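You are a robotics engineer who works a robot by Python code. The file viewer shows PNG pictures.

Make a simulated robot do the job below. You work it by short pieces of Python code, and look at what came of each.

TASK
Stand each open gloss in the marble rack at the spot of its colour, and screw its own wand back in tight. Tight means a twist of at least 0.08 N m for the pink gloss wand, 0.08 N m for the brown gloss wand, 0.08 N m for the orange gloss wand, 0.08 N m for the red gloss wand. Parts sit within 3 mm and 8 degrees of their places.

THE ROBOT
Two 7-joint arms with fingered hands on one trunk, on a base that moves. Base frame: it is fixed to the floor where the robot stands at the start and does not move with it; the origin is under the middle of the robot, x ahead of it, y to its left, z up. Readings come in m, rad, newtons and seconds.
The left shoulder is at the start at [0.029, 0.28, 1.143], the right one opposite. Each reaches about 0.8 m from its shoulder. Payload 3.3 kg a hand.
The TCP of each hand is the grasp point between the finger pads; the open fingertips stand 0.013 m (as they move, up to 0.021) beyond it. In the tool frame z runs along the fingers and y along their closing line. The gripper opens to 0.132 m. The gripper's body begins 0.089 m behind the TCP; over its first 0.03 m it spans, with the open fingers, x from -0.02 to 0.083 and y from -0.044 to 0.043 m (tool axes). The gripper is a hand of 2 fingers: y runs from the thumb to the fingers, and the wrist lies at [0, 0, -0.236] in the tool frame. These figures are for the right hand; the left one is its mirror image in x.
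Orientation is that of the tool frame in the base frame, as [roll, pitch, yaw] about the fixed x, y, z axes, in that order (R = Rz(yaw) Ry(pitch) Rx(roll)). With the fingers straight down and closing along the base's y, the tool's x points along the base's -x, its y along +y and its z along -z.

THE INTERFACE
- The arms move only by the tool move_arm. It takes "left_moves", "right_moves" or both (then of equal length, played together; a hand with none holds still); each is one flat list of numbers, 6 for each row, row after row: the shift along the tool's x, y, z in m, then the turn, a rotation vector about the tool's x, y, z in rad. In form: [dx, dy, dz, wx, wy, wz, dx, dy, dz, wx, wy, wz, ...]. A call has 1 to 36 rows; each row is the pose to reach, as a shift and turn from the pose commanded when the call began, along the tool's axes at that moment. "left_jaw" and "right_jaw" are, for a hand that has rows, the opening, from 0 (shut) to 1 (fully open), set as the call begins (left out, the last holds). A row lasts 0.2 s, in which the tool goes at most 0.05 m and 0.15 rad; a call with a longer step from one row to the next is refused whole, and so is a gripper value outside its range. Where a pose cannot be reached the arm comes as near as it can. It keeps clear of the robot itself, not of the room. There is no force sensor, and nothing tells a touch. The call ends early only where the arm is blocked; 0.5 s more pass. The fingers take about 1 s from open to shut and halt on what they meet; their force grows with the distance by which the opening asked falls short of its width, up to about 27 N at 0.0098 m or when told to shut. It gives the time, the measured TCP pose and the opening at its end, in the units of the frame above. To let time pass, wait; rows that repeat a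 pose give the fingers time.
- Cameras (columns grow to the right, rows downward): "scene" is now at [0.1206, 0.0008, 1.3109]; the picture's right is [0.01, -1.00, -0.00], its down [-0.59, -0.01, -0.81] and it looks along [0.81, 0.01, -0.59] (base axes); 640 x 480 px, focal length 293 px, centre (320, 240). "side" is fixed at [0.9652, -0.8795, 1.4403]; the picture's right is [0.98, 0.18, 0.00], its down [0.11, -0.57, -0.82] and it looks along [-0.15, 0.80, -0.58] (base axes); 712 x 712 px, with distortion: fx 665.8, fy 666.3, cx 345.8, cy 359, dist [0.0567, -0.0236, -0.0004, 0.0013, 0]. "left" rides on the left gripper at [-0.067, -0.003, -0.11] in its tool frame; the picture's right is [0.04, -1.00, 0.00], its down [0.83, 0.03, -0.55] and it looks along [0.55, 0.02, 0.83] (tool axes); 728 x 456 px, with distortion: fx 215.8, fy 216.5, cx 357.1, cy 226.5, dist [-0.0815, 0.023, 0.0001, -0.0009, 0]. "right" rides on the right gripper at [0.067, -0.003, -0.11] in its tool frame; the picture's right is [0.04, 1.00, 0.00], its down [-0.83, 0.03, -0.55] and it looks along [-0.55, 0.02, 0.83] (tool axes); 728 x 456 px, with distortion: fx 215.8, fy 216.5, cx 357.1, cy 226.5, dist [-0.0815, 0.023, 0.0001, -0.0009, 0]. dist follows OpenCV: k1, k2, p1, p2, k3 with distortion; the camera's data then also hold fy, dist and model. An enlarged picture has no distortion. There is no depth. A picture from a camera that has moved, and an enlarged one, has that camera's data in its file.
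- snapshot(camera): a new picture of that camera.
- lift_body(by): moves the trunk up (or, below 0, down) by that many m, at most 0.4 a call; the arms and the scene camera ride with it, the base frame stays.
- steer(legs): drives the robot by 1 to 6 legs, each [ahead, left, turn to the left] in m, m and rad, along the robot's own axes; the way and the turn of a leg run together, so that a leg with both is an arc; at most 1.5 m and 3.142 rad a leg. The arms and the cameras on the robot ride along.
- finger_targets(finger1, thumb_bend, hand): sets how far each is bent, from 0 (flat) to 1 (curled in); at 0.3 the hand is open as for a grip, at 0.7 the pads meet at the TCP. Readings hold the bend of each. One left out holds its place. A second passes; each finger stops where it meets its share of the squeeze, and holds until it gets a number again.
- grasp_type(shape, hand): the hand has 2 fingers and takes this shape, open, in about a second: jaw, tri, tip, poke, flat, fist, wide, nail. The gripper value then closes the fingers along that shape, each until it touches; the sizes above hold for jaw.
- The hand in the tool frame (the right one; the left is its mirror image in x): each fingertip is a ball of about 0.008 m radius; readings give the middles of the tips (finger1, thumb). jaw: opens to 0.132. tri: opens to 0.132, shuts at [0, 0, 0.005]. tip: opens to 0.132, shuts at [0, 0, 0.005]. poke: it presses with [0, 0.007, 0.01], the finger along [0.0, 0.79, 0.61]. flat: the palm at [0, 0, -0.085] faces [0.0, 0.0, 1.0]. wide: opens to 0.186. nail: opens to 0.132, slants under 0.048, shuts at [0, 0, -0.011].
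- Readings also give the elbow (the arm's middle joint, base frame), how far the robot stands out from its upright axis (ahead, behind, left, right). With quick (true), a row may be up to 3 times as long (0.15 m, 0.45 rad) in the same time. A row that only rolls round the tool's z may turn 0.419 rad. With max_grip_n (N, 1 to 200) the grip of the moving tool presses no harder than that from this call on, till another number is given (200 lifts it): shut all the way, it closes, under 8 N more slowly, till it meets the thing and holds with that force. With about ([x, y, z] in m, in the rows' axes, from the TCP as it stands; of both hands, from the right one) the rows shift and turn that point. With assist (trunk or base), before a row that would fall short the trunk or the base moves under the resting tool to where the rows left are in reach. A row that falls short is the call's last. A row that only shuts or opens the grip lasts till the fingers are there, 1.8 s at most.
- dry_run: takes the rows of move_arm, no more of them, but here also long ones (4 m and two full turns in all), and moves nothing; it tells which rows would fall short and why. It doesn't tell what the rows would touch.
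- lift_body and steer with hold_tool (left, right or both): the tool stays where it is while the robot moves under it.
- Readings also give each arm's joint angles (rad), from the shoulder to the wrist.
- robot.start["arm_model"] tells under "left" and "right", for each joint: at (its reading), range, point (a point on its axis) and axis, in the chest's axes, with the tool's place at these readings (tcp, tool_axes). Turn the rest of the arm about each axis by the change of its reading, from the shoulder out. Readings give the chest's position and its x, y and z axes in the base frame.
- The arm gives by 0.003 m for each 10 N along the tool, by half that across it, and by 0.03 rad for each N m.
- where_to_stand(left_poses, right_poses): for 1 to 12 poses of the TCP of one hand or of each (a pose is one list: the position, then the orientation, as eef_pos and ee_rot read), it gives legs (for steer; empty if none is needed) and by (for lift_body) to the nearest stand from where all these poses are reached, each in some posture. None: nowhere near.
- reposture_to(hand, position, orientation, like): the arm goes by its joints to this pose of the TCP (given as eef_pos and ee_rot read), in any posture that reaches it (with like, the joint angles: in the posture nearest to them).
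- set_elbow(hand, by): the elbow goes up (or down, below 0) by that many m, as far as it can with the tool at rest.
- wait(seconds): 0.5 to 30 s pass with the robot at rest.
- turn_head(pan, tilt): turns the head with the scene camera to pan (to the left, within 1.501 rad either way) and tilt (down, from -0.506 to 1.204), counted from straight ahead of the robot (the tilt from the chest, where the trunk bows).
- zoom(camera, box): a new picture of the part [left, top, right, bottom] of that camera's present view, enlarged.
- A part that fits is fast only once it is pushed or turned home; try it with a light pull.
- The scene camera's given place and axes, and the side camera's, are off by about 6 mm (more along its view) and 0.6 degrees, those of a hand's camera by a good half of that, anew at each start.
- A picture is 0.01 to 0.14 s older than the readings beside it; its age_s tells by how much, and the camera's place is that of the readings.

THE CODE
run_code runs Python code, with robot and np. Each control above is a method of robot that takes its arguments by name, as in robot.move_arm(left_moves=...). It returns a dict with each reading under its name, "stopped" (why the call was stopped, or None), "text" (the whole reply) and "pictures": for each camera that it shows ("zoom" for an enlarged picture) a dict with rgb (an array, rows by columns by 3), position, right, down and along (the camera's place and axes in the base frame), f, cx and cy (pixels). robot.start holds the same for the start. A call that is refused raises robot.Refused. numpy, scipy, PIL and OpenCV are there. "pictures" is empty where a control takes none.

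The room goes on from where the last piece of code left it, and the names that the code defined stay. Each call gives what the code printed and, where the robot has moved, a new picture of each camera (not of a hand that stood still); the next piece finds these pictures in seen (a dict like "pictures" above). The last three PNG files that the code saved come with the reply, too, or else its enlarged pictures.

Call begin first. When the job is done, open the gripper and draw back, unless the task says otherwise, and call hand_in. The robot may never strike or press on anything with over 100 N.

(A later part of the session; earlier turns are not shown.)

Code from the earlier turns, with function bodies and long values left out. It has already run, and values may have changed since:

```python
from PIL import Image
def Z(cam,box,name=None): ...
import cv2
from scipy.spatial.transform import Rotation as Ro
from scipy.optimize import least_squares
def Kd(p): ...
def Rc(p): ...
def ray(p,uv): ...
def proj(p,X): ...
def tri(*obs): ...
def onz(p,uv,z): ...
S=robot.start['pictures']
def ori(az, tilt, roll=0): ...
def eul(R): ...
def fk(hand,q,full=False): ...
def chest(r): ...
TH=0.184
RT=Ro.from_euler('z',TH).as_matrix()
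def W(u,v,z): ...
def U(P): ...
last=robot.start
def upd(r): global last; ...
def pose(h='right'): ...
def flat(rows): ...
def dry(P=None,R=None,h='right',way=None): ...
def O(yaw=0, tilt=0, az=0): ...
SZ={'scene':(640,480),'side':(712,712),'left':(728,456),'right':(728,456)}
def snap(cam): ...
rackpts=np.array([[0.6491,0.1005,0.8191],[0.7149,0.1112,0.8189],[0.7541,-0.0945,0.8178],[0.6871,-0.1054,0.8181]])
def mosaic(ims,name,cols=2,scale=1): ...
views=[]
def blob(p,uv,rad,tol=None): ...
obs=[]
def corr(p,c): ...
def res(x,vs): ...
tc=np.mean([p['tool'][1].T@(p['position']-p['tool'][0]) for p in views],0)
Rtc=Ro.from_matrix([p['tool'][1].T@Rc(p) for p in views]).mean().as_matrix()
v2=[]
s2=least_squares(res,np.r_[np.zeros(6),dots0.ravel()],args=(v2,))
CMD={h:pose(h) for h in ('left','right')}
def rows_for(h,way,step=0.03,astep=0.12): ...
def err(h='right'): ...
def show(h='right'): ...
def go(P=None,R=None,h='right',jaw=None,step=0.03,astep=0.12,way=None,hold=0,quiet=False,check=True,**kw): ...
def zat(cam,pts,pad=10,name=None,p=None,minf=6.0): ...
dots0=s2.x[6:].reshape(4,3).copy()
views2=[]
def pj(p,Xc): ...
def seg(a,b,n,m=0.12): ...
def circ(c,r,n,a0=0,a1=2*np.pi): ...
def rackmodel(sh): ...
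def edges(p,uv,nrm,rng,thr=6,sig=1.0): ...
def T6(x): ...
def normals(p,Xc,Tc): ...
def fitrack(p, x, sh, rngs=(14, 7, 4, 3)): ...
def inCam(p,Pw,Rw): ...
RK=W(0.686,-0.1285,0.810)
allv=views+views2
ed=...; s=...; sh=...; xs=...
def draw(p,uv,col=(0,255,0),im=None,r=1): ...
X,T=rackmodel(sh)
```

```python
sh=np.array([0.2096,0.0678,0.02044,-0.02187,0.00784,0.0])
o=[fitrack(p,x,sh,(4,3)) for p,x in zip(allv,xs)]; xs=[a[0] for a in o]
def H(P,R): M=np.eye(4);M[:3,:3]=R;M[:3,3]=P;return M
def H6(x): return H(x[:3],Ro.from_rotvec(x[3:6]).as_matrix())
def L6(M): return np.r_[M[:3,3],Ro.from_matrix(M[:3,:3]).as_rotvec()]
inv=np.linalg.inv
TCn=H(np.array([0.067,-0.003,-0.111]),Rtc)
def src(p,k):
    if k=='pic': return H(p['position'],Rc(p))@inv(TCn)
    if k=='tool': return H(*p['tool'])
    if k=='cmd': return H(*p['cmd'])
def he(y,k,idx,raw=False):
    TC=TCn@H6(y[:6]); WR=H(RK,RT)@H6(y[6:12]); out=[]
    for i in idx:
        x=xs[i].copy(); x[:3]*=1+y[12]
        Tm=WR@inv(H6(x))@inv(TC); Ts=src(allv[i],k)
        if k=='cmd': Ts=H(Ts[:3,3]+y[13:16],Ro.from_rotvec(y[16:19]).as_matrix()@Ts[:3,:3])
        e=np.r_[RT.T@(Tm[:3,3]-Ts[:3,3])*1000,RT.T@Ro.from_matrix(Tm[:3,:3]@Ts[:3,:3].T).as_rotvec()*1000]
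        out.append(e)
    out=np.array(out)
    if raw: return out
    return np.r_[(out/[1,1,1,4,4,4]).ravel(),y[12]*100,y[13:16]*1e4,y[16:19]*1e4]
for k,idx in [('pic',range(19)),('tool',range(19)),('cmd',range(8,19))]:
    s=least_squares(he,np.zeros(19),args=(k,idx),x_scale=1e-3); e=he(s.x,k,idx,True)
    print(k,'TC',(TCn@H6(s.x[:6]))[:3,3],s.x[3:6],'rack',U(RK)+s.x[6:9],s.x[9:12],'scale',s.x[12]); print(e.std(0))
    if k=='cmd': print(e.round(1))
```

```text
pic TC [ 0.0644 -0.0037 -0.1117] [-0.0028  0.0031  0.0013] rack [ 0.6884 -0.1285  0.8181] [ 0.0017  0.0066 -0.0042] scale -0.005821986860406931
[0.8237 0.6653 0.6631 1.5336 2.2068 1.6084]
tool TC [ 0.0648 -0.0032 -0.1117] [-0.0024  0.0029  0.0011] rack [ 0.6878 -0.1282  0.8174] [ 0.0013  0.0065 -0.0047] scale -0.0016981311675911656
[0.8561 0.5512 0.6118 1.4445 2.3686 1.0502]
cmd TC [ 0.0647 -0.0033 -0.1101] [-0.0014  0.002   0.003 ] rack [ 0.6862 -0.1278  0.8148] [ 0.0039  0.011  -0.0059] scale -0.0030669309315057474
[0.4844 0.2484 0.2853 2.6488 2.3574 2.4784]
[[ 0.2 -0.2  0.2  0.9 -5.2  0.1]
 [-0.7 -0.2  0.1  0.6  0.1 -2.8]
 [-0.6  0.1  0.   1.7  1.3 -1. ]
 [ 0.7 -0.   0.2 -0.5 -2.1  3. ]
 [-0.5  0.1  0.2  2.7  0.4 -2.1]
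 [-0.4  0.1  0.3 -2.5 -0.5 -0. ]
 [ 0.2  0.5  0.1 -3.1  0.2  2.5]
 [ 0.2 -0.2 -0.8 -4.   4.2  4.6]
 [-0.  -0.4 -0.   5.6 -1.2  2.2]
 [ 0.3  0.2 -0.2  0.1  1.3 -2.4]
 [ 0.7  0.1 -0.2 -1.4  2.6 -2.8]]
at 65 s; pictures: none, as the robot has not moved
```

```python
TC=H(np.array([0.0647,-0.0033,-0.1112]),Rtc@Ro.from_rotvec([-0.0022,0.0028,0.0016]).as_matrix())
P,R=CMD['right']; CMD['right']=(P+RT@np.array([1.3,-0.1,1.7])*1e-3,Ro.from_rotvec(RT@np.array([-2.5,-4.8,-0.6])*1e-3).as_matrix()@R)
def setcam(p,M):
    q=dict(p); q['position']=M[:3,3].copy(); q['right'],q['down'],q['along']=M[:3,:3].T.copy(); return q
def camM(p): return H(p['position'],Rc(p))
def hview(pts,pad=10,name=None,minf=6.0):
    # hand camera zoom with the calibrated pose
    p=dict(S['right']); p=setcam(p,H(*CMD['right'])@TC)
    z=zat('right',pts,pad,name,p=p,minf=minf); z['raw']=camM(z); return setcam(z,H(*CMD['right'])@TC)
def tipsW():
    P,R=CMD['right']; return np.array([P+R@np.array(t) for t in last['right_fingertips']])
def sphere_sil(p,C,r,n=40):
    o=p['position']; d=C-o; L=np.linalg.norm(d); d/=L; a=np.cross(d,[0.3,0.2,1]);a/=np.linalg.norm(a);b=np.cross(d,a)
    t=np.linspace(0,2*np.pi,n,endpoint=False); return C-d*r*r/L+r*np.sqrt(1-r*r/L/L)*(np.outer(np.cos(t),a)+np.outer(np.sin(t),b))
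go(W(0.69,-0.125,0.92),O(0),jaw=0.15,hold=3)
print(last['right_fingertips'])
z=hview(tipsW(),pad=25); im=z['rgb'].copy()
for c in tipsW(): im=draw(z,proj(z,sphere_sil(z,c,0.008)),im=im)
Image.fromarray(im).save('a.png')
B=W(0.712,0.044,0.783); bv=[]
def bpts(B): return [B+[dx,dy,dz] for dx in(-.014,.014) for dy in(-.014,.014) for dz in (0,0.075)]
for du,dv,z_,yaw in [(0,0,0.92,0),(0,0,0.92,1.57),(0.03,0,0.92,0),(-0.03,0,0.92,0)]:
    go(B+W(du,dv,z_-0.783),O(yaw),jaw=0.4,hold=2); bv.append(hview(bpts(B),pad=4))
mosaic(bv,'b.png')
```

```text
right cmd [ 0.69  -0.125  0.92 ] err mm [ 0.3  0.5 -0.9] mrad [-3. -1. -0.] w 0.0176 q [2.185, 0.152, -2.035, 1.801, -1.086, 0.466, 1.632]
[[-0.0001, 0.0135, 0.0035], [0.0005, -0.0164, 0.0046]]
Traceback (most recent call last):
  File "code16", line 24, in <module>
    go(B+W(du,dv,z_-0.783),O(yaw),jaw=0.4,hold=2); bv.append(hview(bpts(B),pad=4))
    ~~^^^^^^^^^^^^^^^^^^^^^^^^^^^^^^^^^^^^^^^^^^^
  File "code13", line 26, in go
    if 'every row is in reach' not in d: raise RuntimeError(d)
                                         ^^^^^^^^^^^^^^^^^^^^^
RuntimeError: right hand would fall short: row 5, 6, 7, 8 (row 5: the arm would meet the robot's body; short by 0.026 m and 0.0 rad; no clear posture reaches the last pose from here; it does with the base 0.071 m ahead and 0.071 to the left; it does with the tool turned by [0.262, 0.052, 0.0] rad about the base axes; with assist the robot looks for a place from which the rows are in reach)
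right fingertips at the last pose, as now bent (base frame): [[0.689, 0.186, 0.916], [0.695, 0.158, 0.916]]
at 66 s; pictures: scene, right, side, a.png
```

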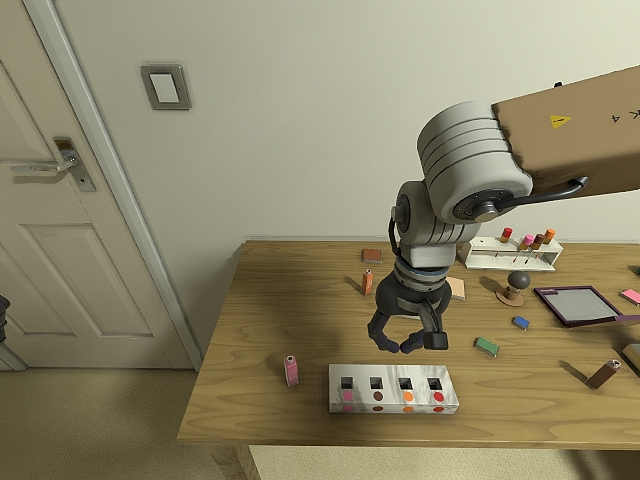

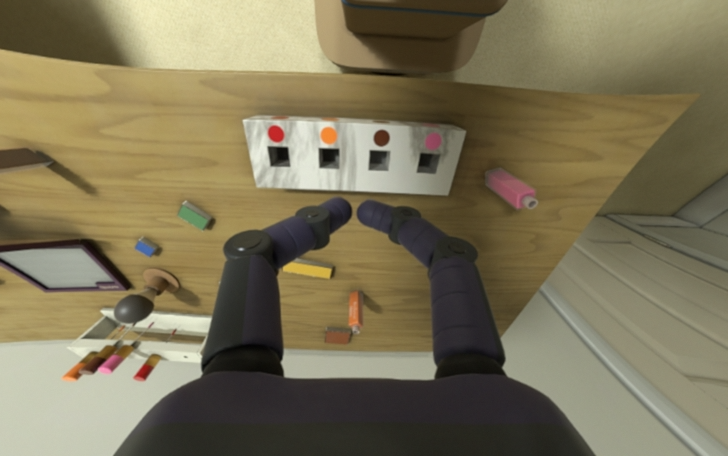

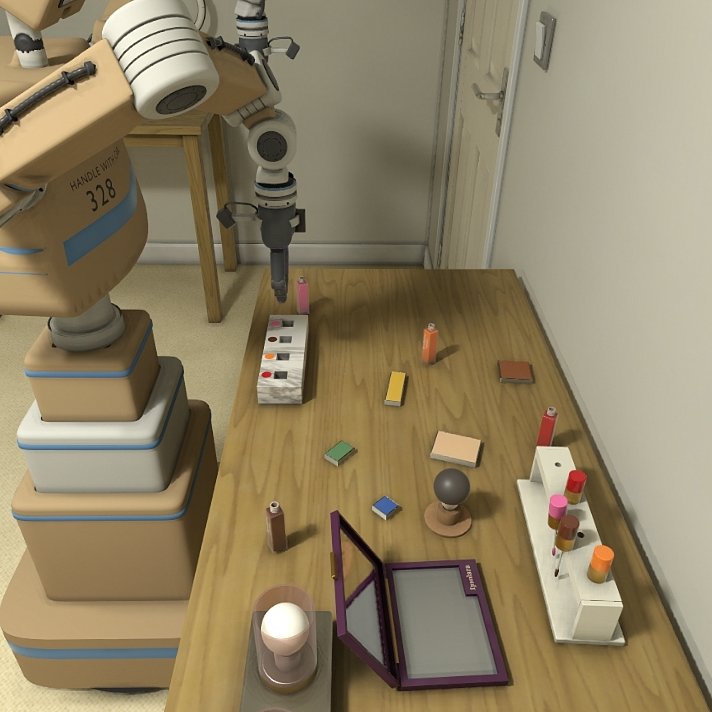

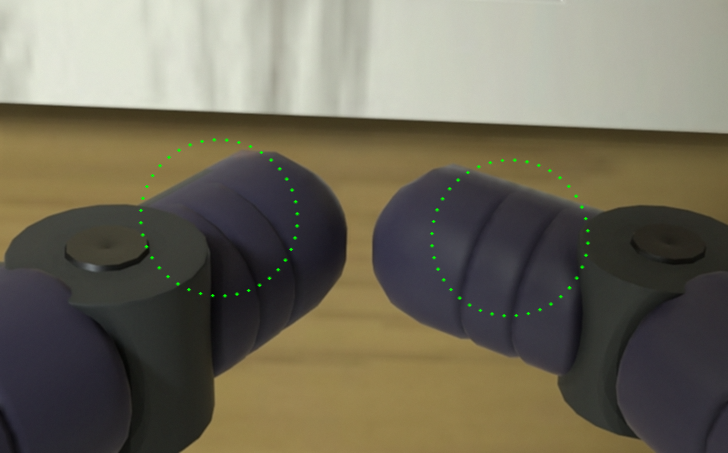

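```python
r=upd(robot.wait(seconds=1.0)); print(r['right_gripper_width'],r['right_fingertips'],r['right_bend'])
def tipview(name=None):
    z=hview(tipsW(),pad=25); im=z['rgb'].copy()
    for c in tipsW(): im=draw(z,proj(z,sphere_sil(z,c,0.008)),im=im)
    return im
ims=[tipview()]
for j in (0.3,0.15):
    r=go(jaw=j,hold=0); print(r['right_fingertips']); ims.append(tipview())
    r=upd(robot.wait(seconds=1.0)); print(r['right_gripper_width'],r['right_fingertips'],r['right_bend']); ims.append(tipview())
mosaic(ims,'a.png')
```

```text
0.0191 [[-0.0005, 0.0182, 0.0054], [0.0001, -0.0192, 0.0045]] [0.64, 0.64]
right cmd [ 0.69  -0.125  0.92 ] err mm [ 0.3  0.5 -0.9] mrad [-3. -1. -0.] w 0.0386 q [2.185, 0.152, -2.037, 1.801, -1.086, 0.466, 1.632]
[[0.0003, 0.0274, 0.0051], [0.0006, -0.0272, 0.0055]]
0.0385 [[0.0003, 0.0274, 0.0051], [0.0006, -0.0272, 0.0055]] [0.58, 0.58]
right cmd [ 0.69  -0.125  0.92 ] err mm [ 0.3  0.5 -0.9] mrad [-3. -1. -0.] w 0.0204 q [2.185, 0.152, -2.037, 1.801, -1.086, 0.466, 1.632]
[[-0.0003, 0.0171, 0.0055], [0.0, -0.0185, 0.0042]]
0.0202 [[-0.0002, 0.0178, 0.005], [0.0001, -0.018, 0.004]] [0.64, 0.64]
at 71 s; pictures: scene, side, a.png
```

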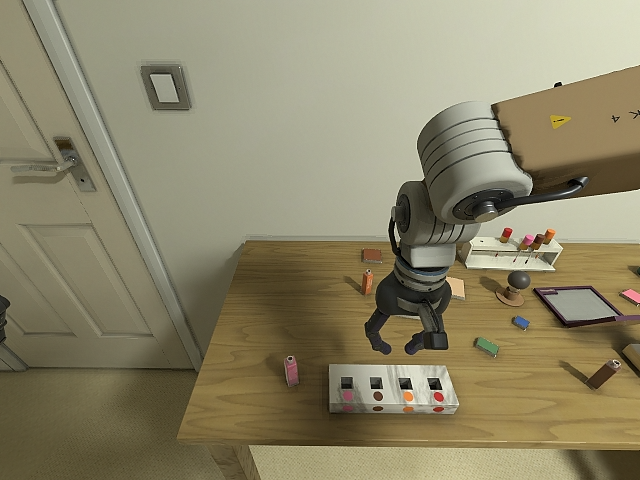

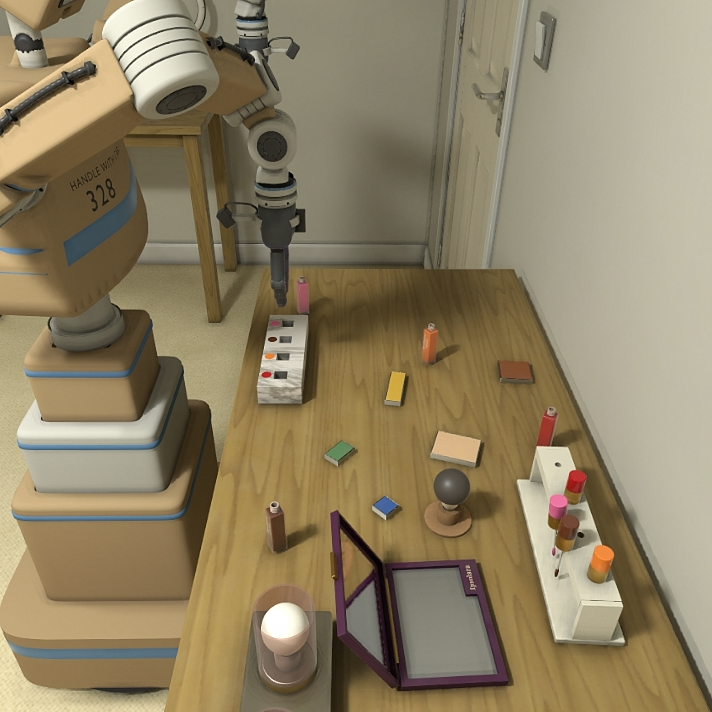

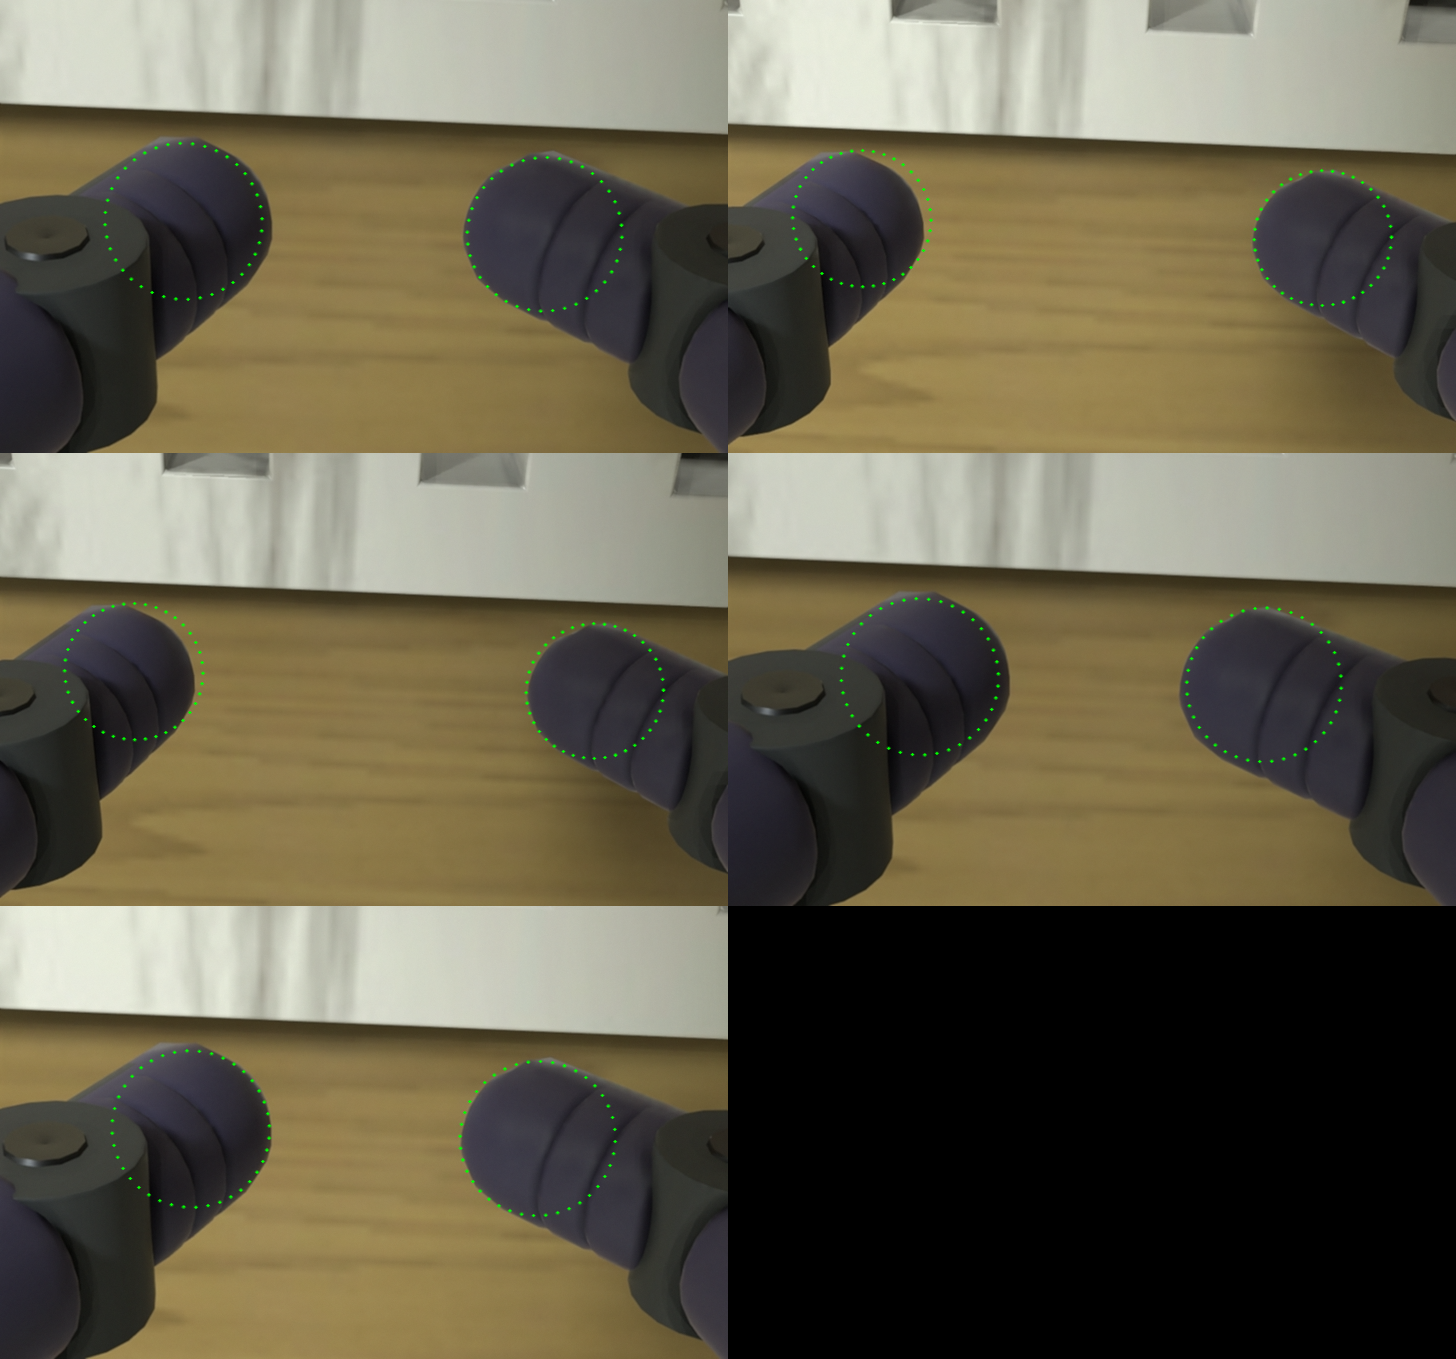

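```python
def basepose():
    x,y,hd=last['robot x, y, heading']; cp,cR=chest(last); hd2=np.arctan2(-cR[0,1],cR[1,1])
    return np.array([x,y]),hd2
def resync():
    for h in CMD:
        P,R=pose(h); Pc,Rm=CMD[h]
        if h=='right':
            M=camM(snap('right'))@inv(TCn); P=(P+M[:3,3])/2; R=Ro.from_matrix([R,M[:3,:3]]).mean().as_matrix()
        D=R@Rm.T; yaw=np.arctan2(D[1,0]-D[0,1],D[0,0]+D[1,1])
        CMD[h]=(np.array([P[0],P[1],Pc[2]]),Ro.from_euler('z',yaw).as_matrix()@Rm)
def drive(*goals):
    xy,hd=basepose(); legs=[]
    for u,v,a in goals:
        g=W(u,v,0)[:2]; d=Ro.from_euler('z',-hd).as_matrix()[:2,:2]@(g-xy)
        if np.linalg.norm(d)>0.004: legs.append([float(d[0]),float(d[1]),0.]); xy=g
        if abs(TH+a-hd)>0.01: legs.append([0.,0.,float(TH+a-hd)]); hd=TH+a
    r=upd(robot.steer(legs=legs)); upd(robot.wait(seconds=0.5)); resync()
    xy,hd=basepose(); print('base',U(np.r_[xy,0])[:2],hd-TH); show()
    if r['stopped']: print(r['text']); raise RuntimeError('steer stopped')
go(W(0.69,-0.125,0.95),O(0),jaw=0.35)
drive((0.315,0.13,0))
bv=[]
for du,dv,z_,yaw in [(0,0,0.92,0),(0,0,0.92,1.57),(0.03,0,0.92,0),(-0.03,0,0.92,0)]:
    go(B+W(du,dv,z_-0.783),O(yaw),hold=2); bv.append(hview(bpts(B),pad=4))
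mosaic(bv,'b.png')
```

```text
right cmd [ 0.69  -0.125  0.95 ] err mm [-1.   0.3 -1.1] mrad [-3. -1. -0.] w 0.0452 q [2.246, 0.157, -2.004, 1.78, -1.124, 0.541, 1.609]
base [0.3163 0.1284] 0.001667387774320045
right cmd [0.6905 0.0087 0.95  ] err mm [-0.4 -0.2 -1. ] mrad [-1. -1. -1.] w 0.0459 q [2.246, 0.159, -2.005, 1.778, -1.124, 0.543, 1.607]
right cmd [0.712 0.044 0.92 ] err mm [-0.7  0.5 -2.2] mrad [-1.  1.  1.] w 0.0459 q [2.152, 0.017, -2.042, 1.588, -1.101, 0.527, 1.569]
right cmd [0.712 0.044 0.92 ] err mm [ 0.   0.4 -0.7] mrad [-1. -1. -0.] w 0.0459 q [2.279, -0.044, -2.243, 1.639, -0.827, 0.618, 0.122]
right cmd [0.742 0.044 0.92 ] err mm [-0.4  0.8  0. ] mrad [-2.  3. -0.] w 0.0459 q [2.087, -0.024, -2.037, 1.381, -1.192, 0.555, 1.403]
right cmd [0.682 0.044 0.92 ] err mm [-0.9 -0.8 -0.7] mrad [-2.  1.  2.] w 0.0459 q [2.112, 0.07, -1.915, 1.724, -1.194, 0.445, 1.653]
at 83 s; pictures: scene, right, left, side, b.png
```

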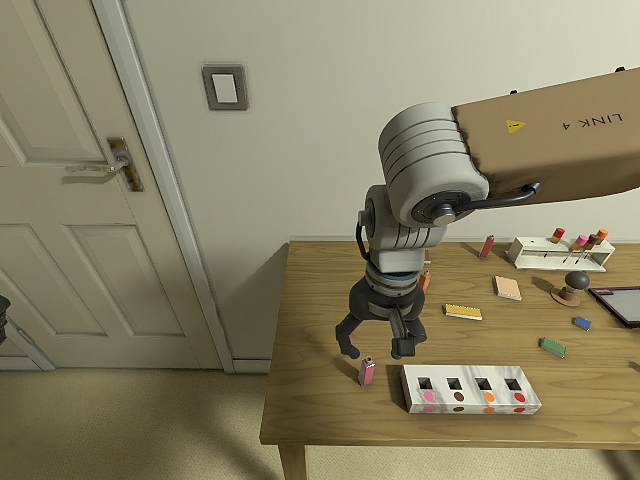

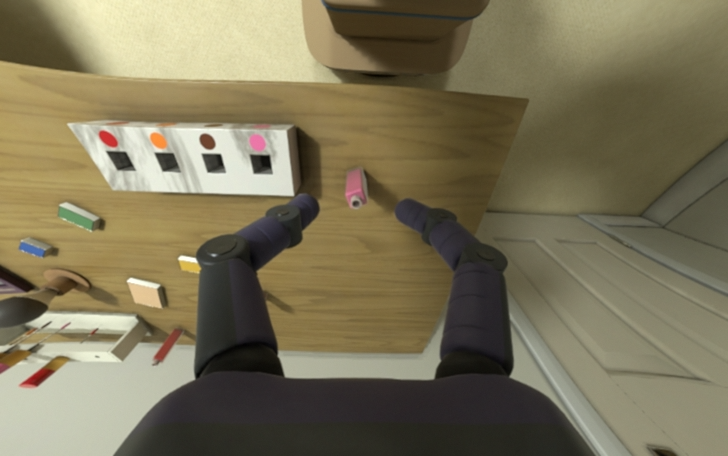

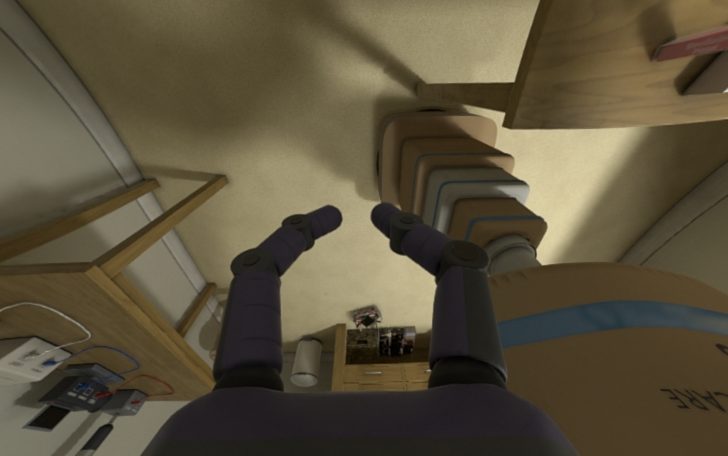

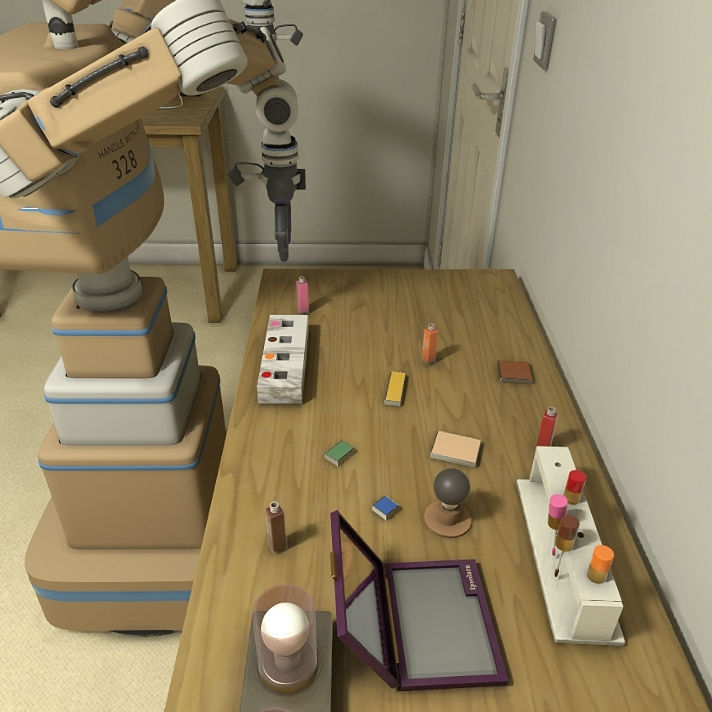

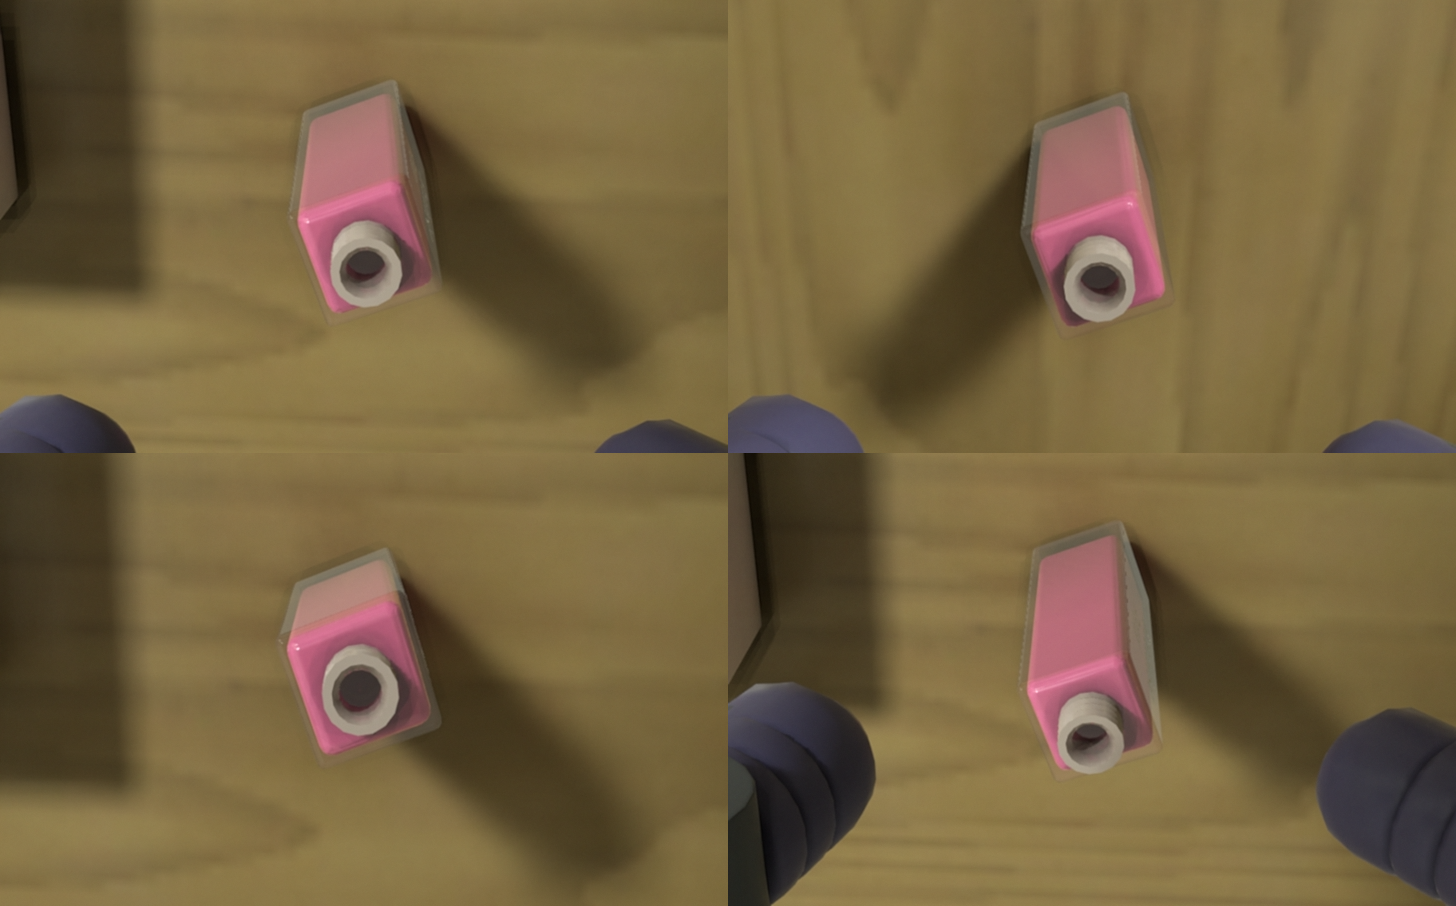

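```python
def T(label,views,pts):
    X,r=tri(*[(p,uv) for p,uv in zip(views,pts) if uv is not None]); print(label,U(X),(r*1000).round(2)); return X
def q4(*a,w=728,h=453): return [None if x is None else (x[0]-(k%2)*w,x[1]-(k//2)*h) for k,x in enumerate(a)]
print(bv[0]['rgb'].shape)
nk=T('neck',bv,q4((366.5,272),(1098.5,286),(360,693),(1090,744)))
# shoulder corners (outer glass) by views 0,2,3
c1=T('sh near-left',bv,q4((288,215),None,(278,640),(1019,688)))
c2=T('sh far-right',bv,q4((441,287),None,(442,724),(1162,749)))
c3=T('sh far-left',bv,q4((330,324),None,(323,767),(1055,783)))
b1=T('bot near-left',bv,q4((302,112),None,(296,580),(1033,551)))
b2=T('bot near-right',bv,q4((396,80),None,(388,547),(1124,521)))
for a,b in [(c1,c3),(c3,c2),(b1,b2)]:
    d=U(b-a); print(np.linalg.norm(d[:2]),np.arctan2(d[1],d[0]))
for uv in [(302,112),(396,80)]: print(U(onz(bv[0],uv,0.7835)))
for uv in [(331,272),(402,272),(346,270),(388,272)]: print(U(onz(bv[0],uv,nk[2])))
```

```text
(453, 728, 3)
neck [0.7102 0.0444 0.8542] [0.56 0.2  0.5  0.22]
sh near-left [0.7049 0.0328 0.8462] [0.35 0.24 0.11]
sh far-right [0.715  0.0563 0.8461] [0.32 0.17 0.16]
sh far-left [0.7213 0.0393 0.8474] [0.53 0.05 0.49]
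bot near-left [0.7041 0.0329 0.7849] [0.31 0.15 0.32]
bot near-right [0.6985 0.0501 0.7814] [0.5  0.8  0.35]
0.017635788335241084 0.37783131225775773
0.018139788120352333 1.922684641080291
0.018148094794463953 1.8856272042675581
[0.7047 0.033  0.7835]
[0.6983 0.0505 0.7835]
[0.7105 0.0398 0.8542]
[0.7101 0.0501 0.8542]
[0.7101 0.0419 0.8542]
[0.7102 0.0481 0.8542]
at 83 s; pictures: none, as the robot has not moved
```

```python
BA,BS,BH=0.0185,0.063,0.071
def lines(p,segs,col=(0,255,0),im=None):
    im=p['rgb'].copy() if im is None else im
    for s_ in segs:
        uv=np.atleast_2d(proj(p,s_)); cv2.polylines(im,[np.round(uv*16).astype(np.int32)],False,col,1,cv2.LINE_AA,4)
    return im
def ring(z,r,n=33): t=np.linspace(0,2*np.pi,n); return np.c_[r*np.cos(t),r*np.sin(t),z+0*t]
def tf(M,X): return np.atleast_2d(X)@M[:3,:3].T+M[:3,3]
def bottle_segs(M):
    a=BA/2; c=np.array([[-a,-a],[a,-a],[a,a],[-a,a],[-a,-a]])
    s_=[np.c_[c,np.zeros(5)],np.c_[c,np.full(5,BS)]]+[np.array([[*k,0],[*k,BS]]) for k in c[:4]]+[ring(BH,0.00515),ring(BH,0.0031)]
    return [tf(M,x) for x in s_]
def BM(u,v,yaw,z=0.7833): return H(W(u,v,z),Ro.from_euler('z',TH+yaw).as_matrix())
Mb=BM(0.7101,0.0446,0.35)
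ims=[lines(p,bottle_segs(Mb)) for p in bv]
go(W(0.7101,0.0446,0.89),O(0.35),jaw=0.3,hold=4)
go(W(0.7101,0.0446,0.842),step=0.012,hold=2)
z=hview(tf(Mb,[[0,0,0],[0,0,0.071]]),pad=30); ims+= [z['rgb'],lines(z,bottle_segs(Mb))]
mosaic(ims,'a.png')
```

```text
right cmd [0.7101 0.0446 0.89  ] err mm [ 0.3  1.1 -0.4] mrad [-1.  2.  3.] w 0.0411 q [2.063, 0.016, -2.032, 1.588, -1.112, 0.442, 1.218]
right cmd [0.7101 0.0446 0.842 ] err mm [-1.4  0.1 -1.3] mrad [-2.  4.  3.] w 0.0411 q [1.972, -0.003, -2.101, 1.583, -1.038, 0.353, 1.236]
at 85 s; pictures: scene, right, side, a.png
```

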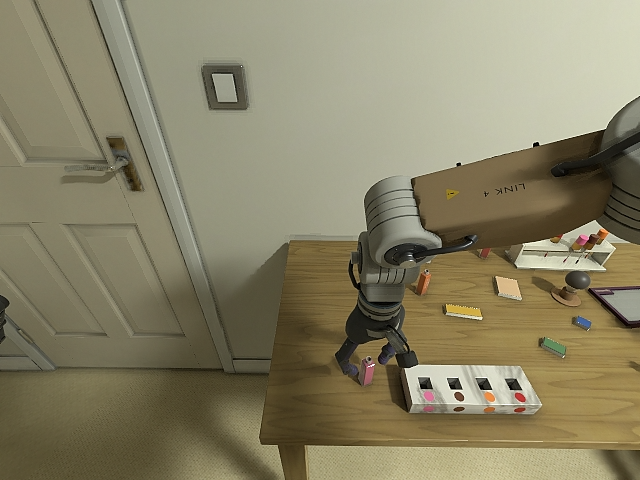

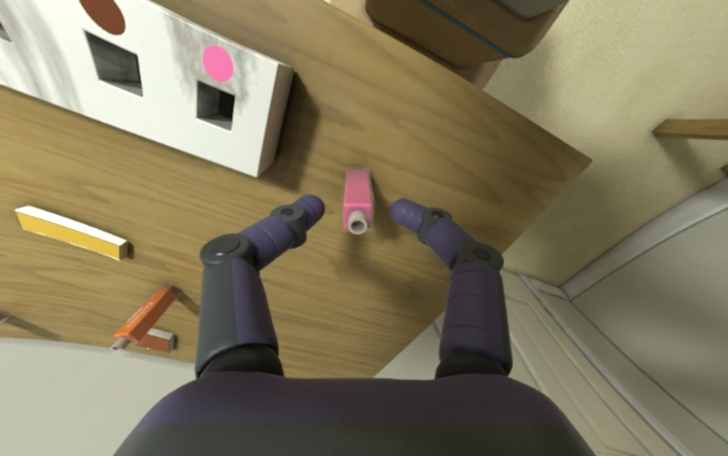

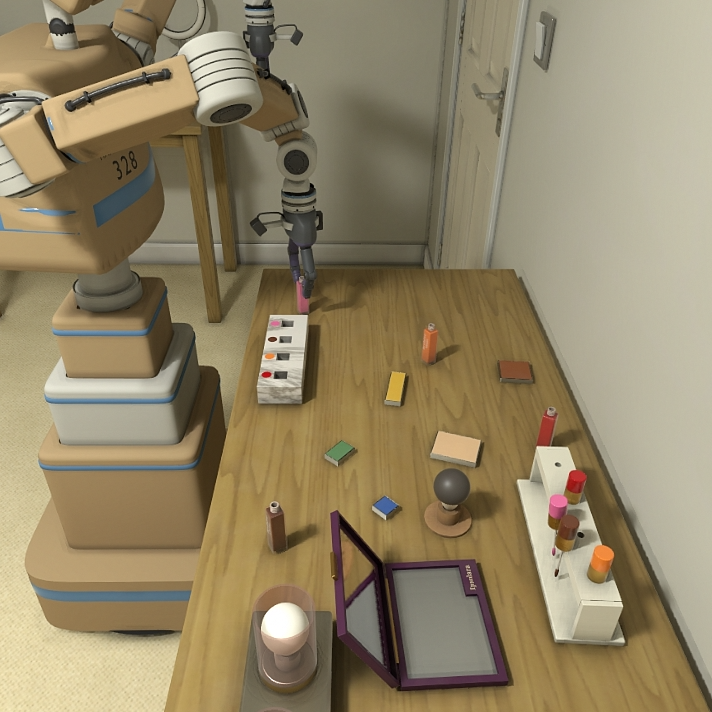

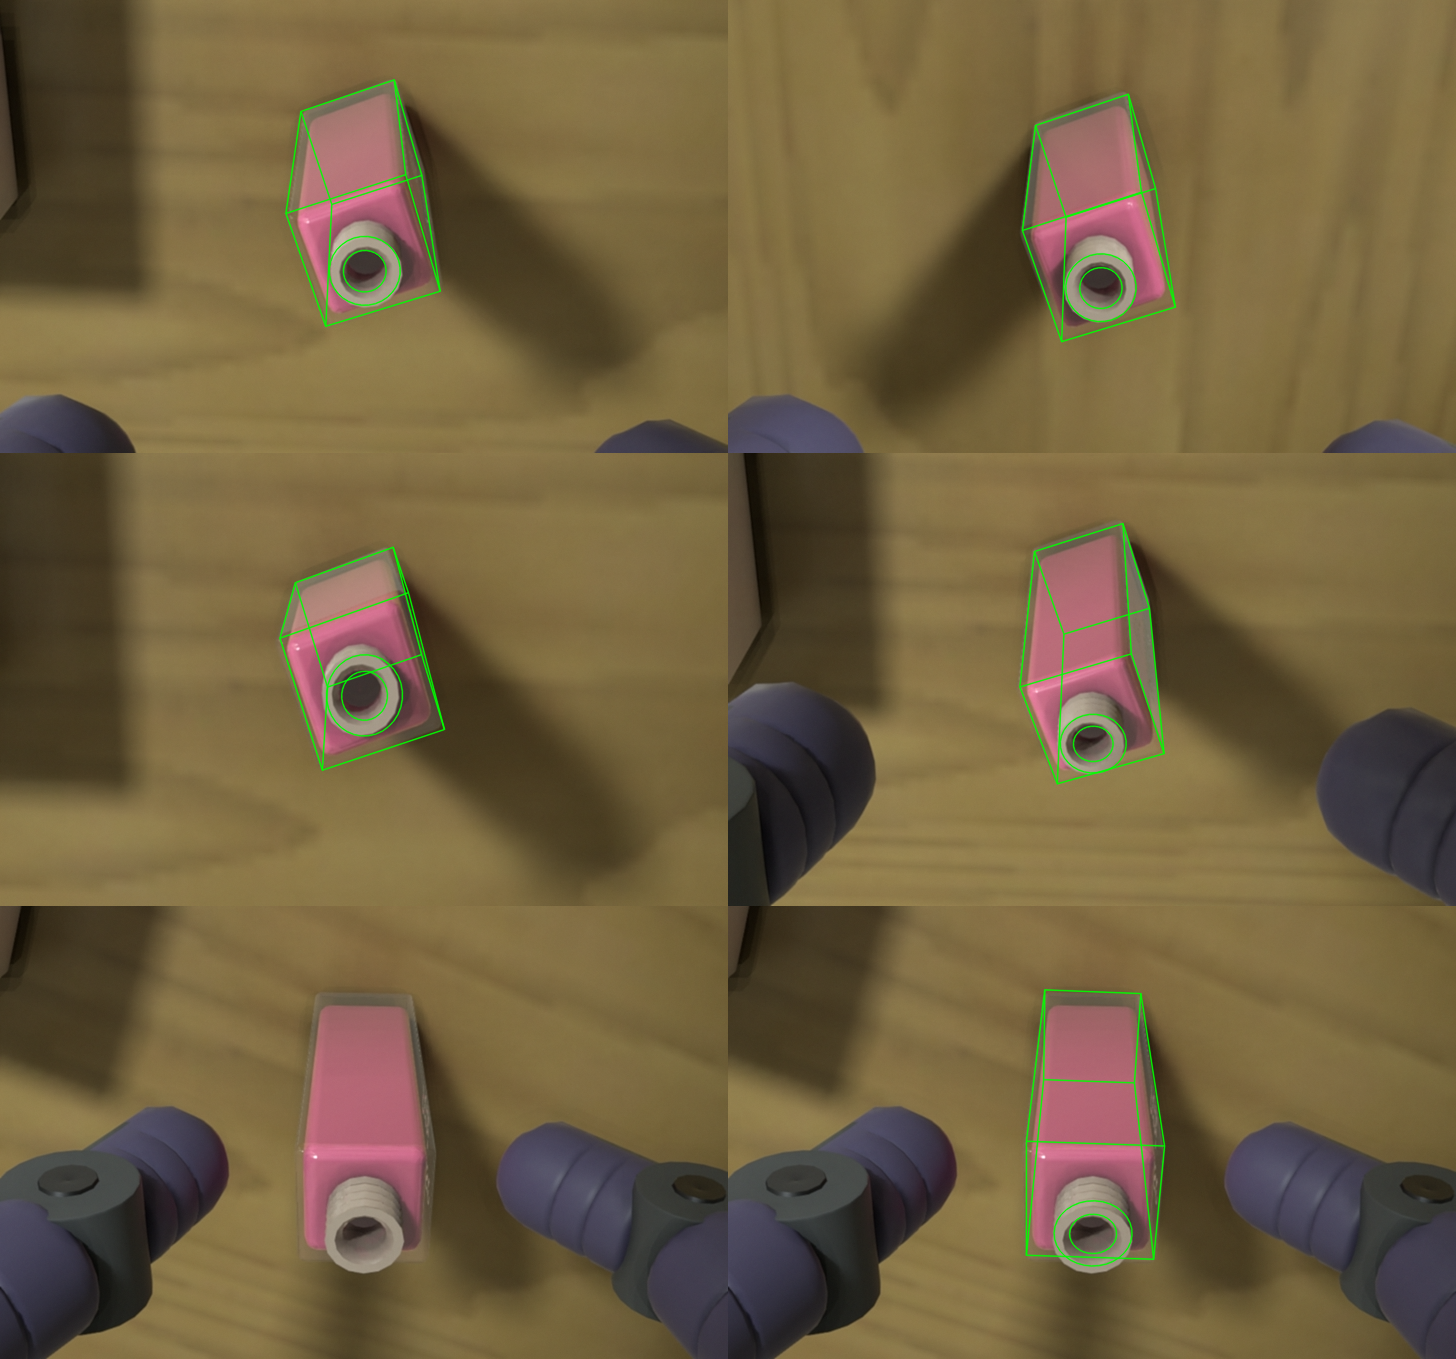

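```python
BH=0.072;BS=0.0632;BA=0.0183
r=go(jaw=0.0,max_grip_n=5); upd(robot.wait(seconds=0.5)); print(last['right_gripper_width'],last['right_fingertips'])
z1_=hview(tf(Mb,[[0,0,0],[0,0,0.071]]),pad=30)
r=go(jaw=0.0,max_grip_n=14); upd(robot.wait(seconds=0.5)); print(last['right_gripper_width'],last['right_fingertips'])
z2_=hview(tf(Mb,[[0,0,0],[0,0,0.071]]),pad=30)
G=inv(H(*CMD['right']))@Mb
go(CMD['right'][0]+[0,0,0.012],step=0.006)
go(CMD['right'][0]+[0,0,0.058],step=0.02,hold=1)
Mh=H(*CMD['right'])@G
z3_=hview(tf(Mh,[[0,0,0],[0,0,0.071]]),pad=30)
zs=zat('side',tf(Mh,[[0,0,0],[0,0,0.071]]),pad=30,name='b.png')
mosaic([lines(z1_,bottle_segs(Mb)),lines(z2_,bottle_segs(Mb)),lines(z3_,bottle_segs(Mh)),z3_],'a.png')
```

```text
right cmd [0.7101 0.0446 0.842 ] err mm [-1.1  0.1 -1.1] mrad [-1.  2.  3.] w 0.0189 q [1.972, -0.003, -2.101, 1.583, -1.038, 0.353, 1.236]
0.0189 [[0.0006, 0.0149, 0.0035], [0.0001, -0.0175, 0.0036]]
right cmd [0.7101 0.0446 0.842 ] err mm [-1.2  0.2 -1.1] mrad [-1.  2.  3.] w 0.0183 q [1.972, -0.003, -2.101, 1.583, -1.038, 0.353, 1.236]
0.0183 [[0.0006, 0.0149, 0.0035], [0.0008, -0.015, 0.0039]]
right cmd [0.7101 0.0446 0.854 ] err mm [ 0.  -0.2 -0.7] mrad [-1.  2.  3.] w 0.0183 q [1.998, 0.003, -2.084, 1.59, -1.054, 0.375, 1.234]
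right cmd [0.7101 0.0446 0.912 ] err mm [-0.3  0.2 -1.6] mrad [-1. -0.  3.] w 0.0183 q [2.119, 0.021, -2.014, 1.587, -1.131, 0.497, 1.213]
at 90 s; pictures: scene, right, side, b.png, a.png
```

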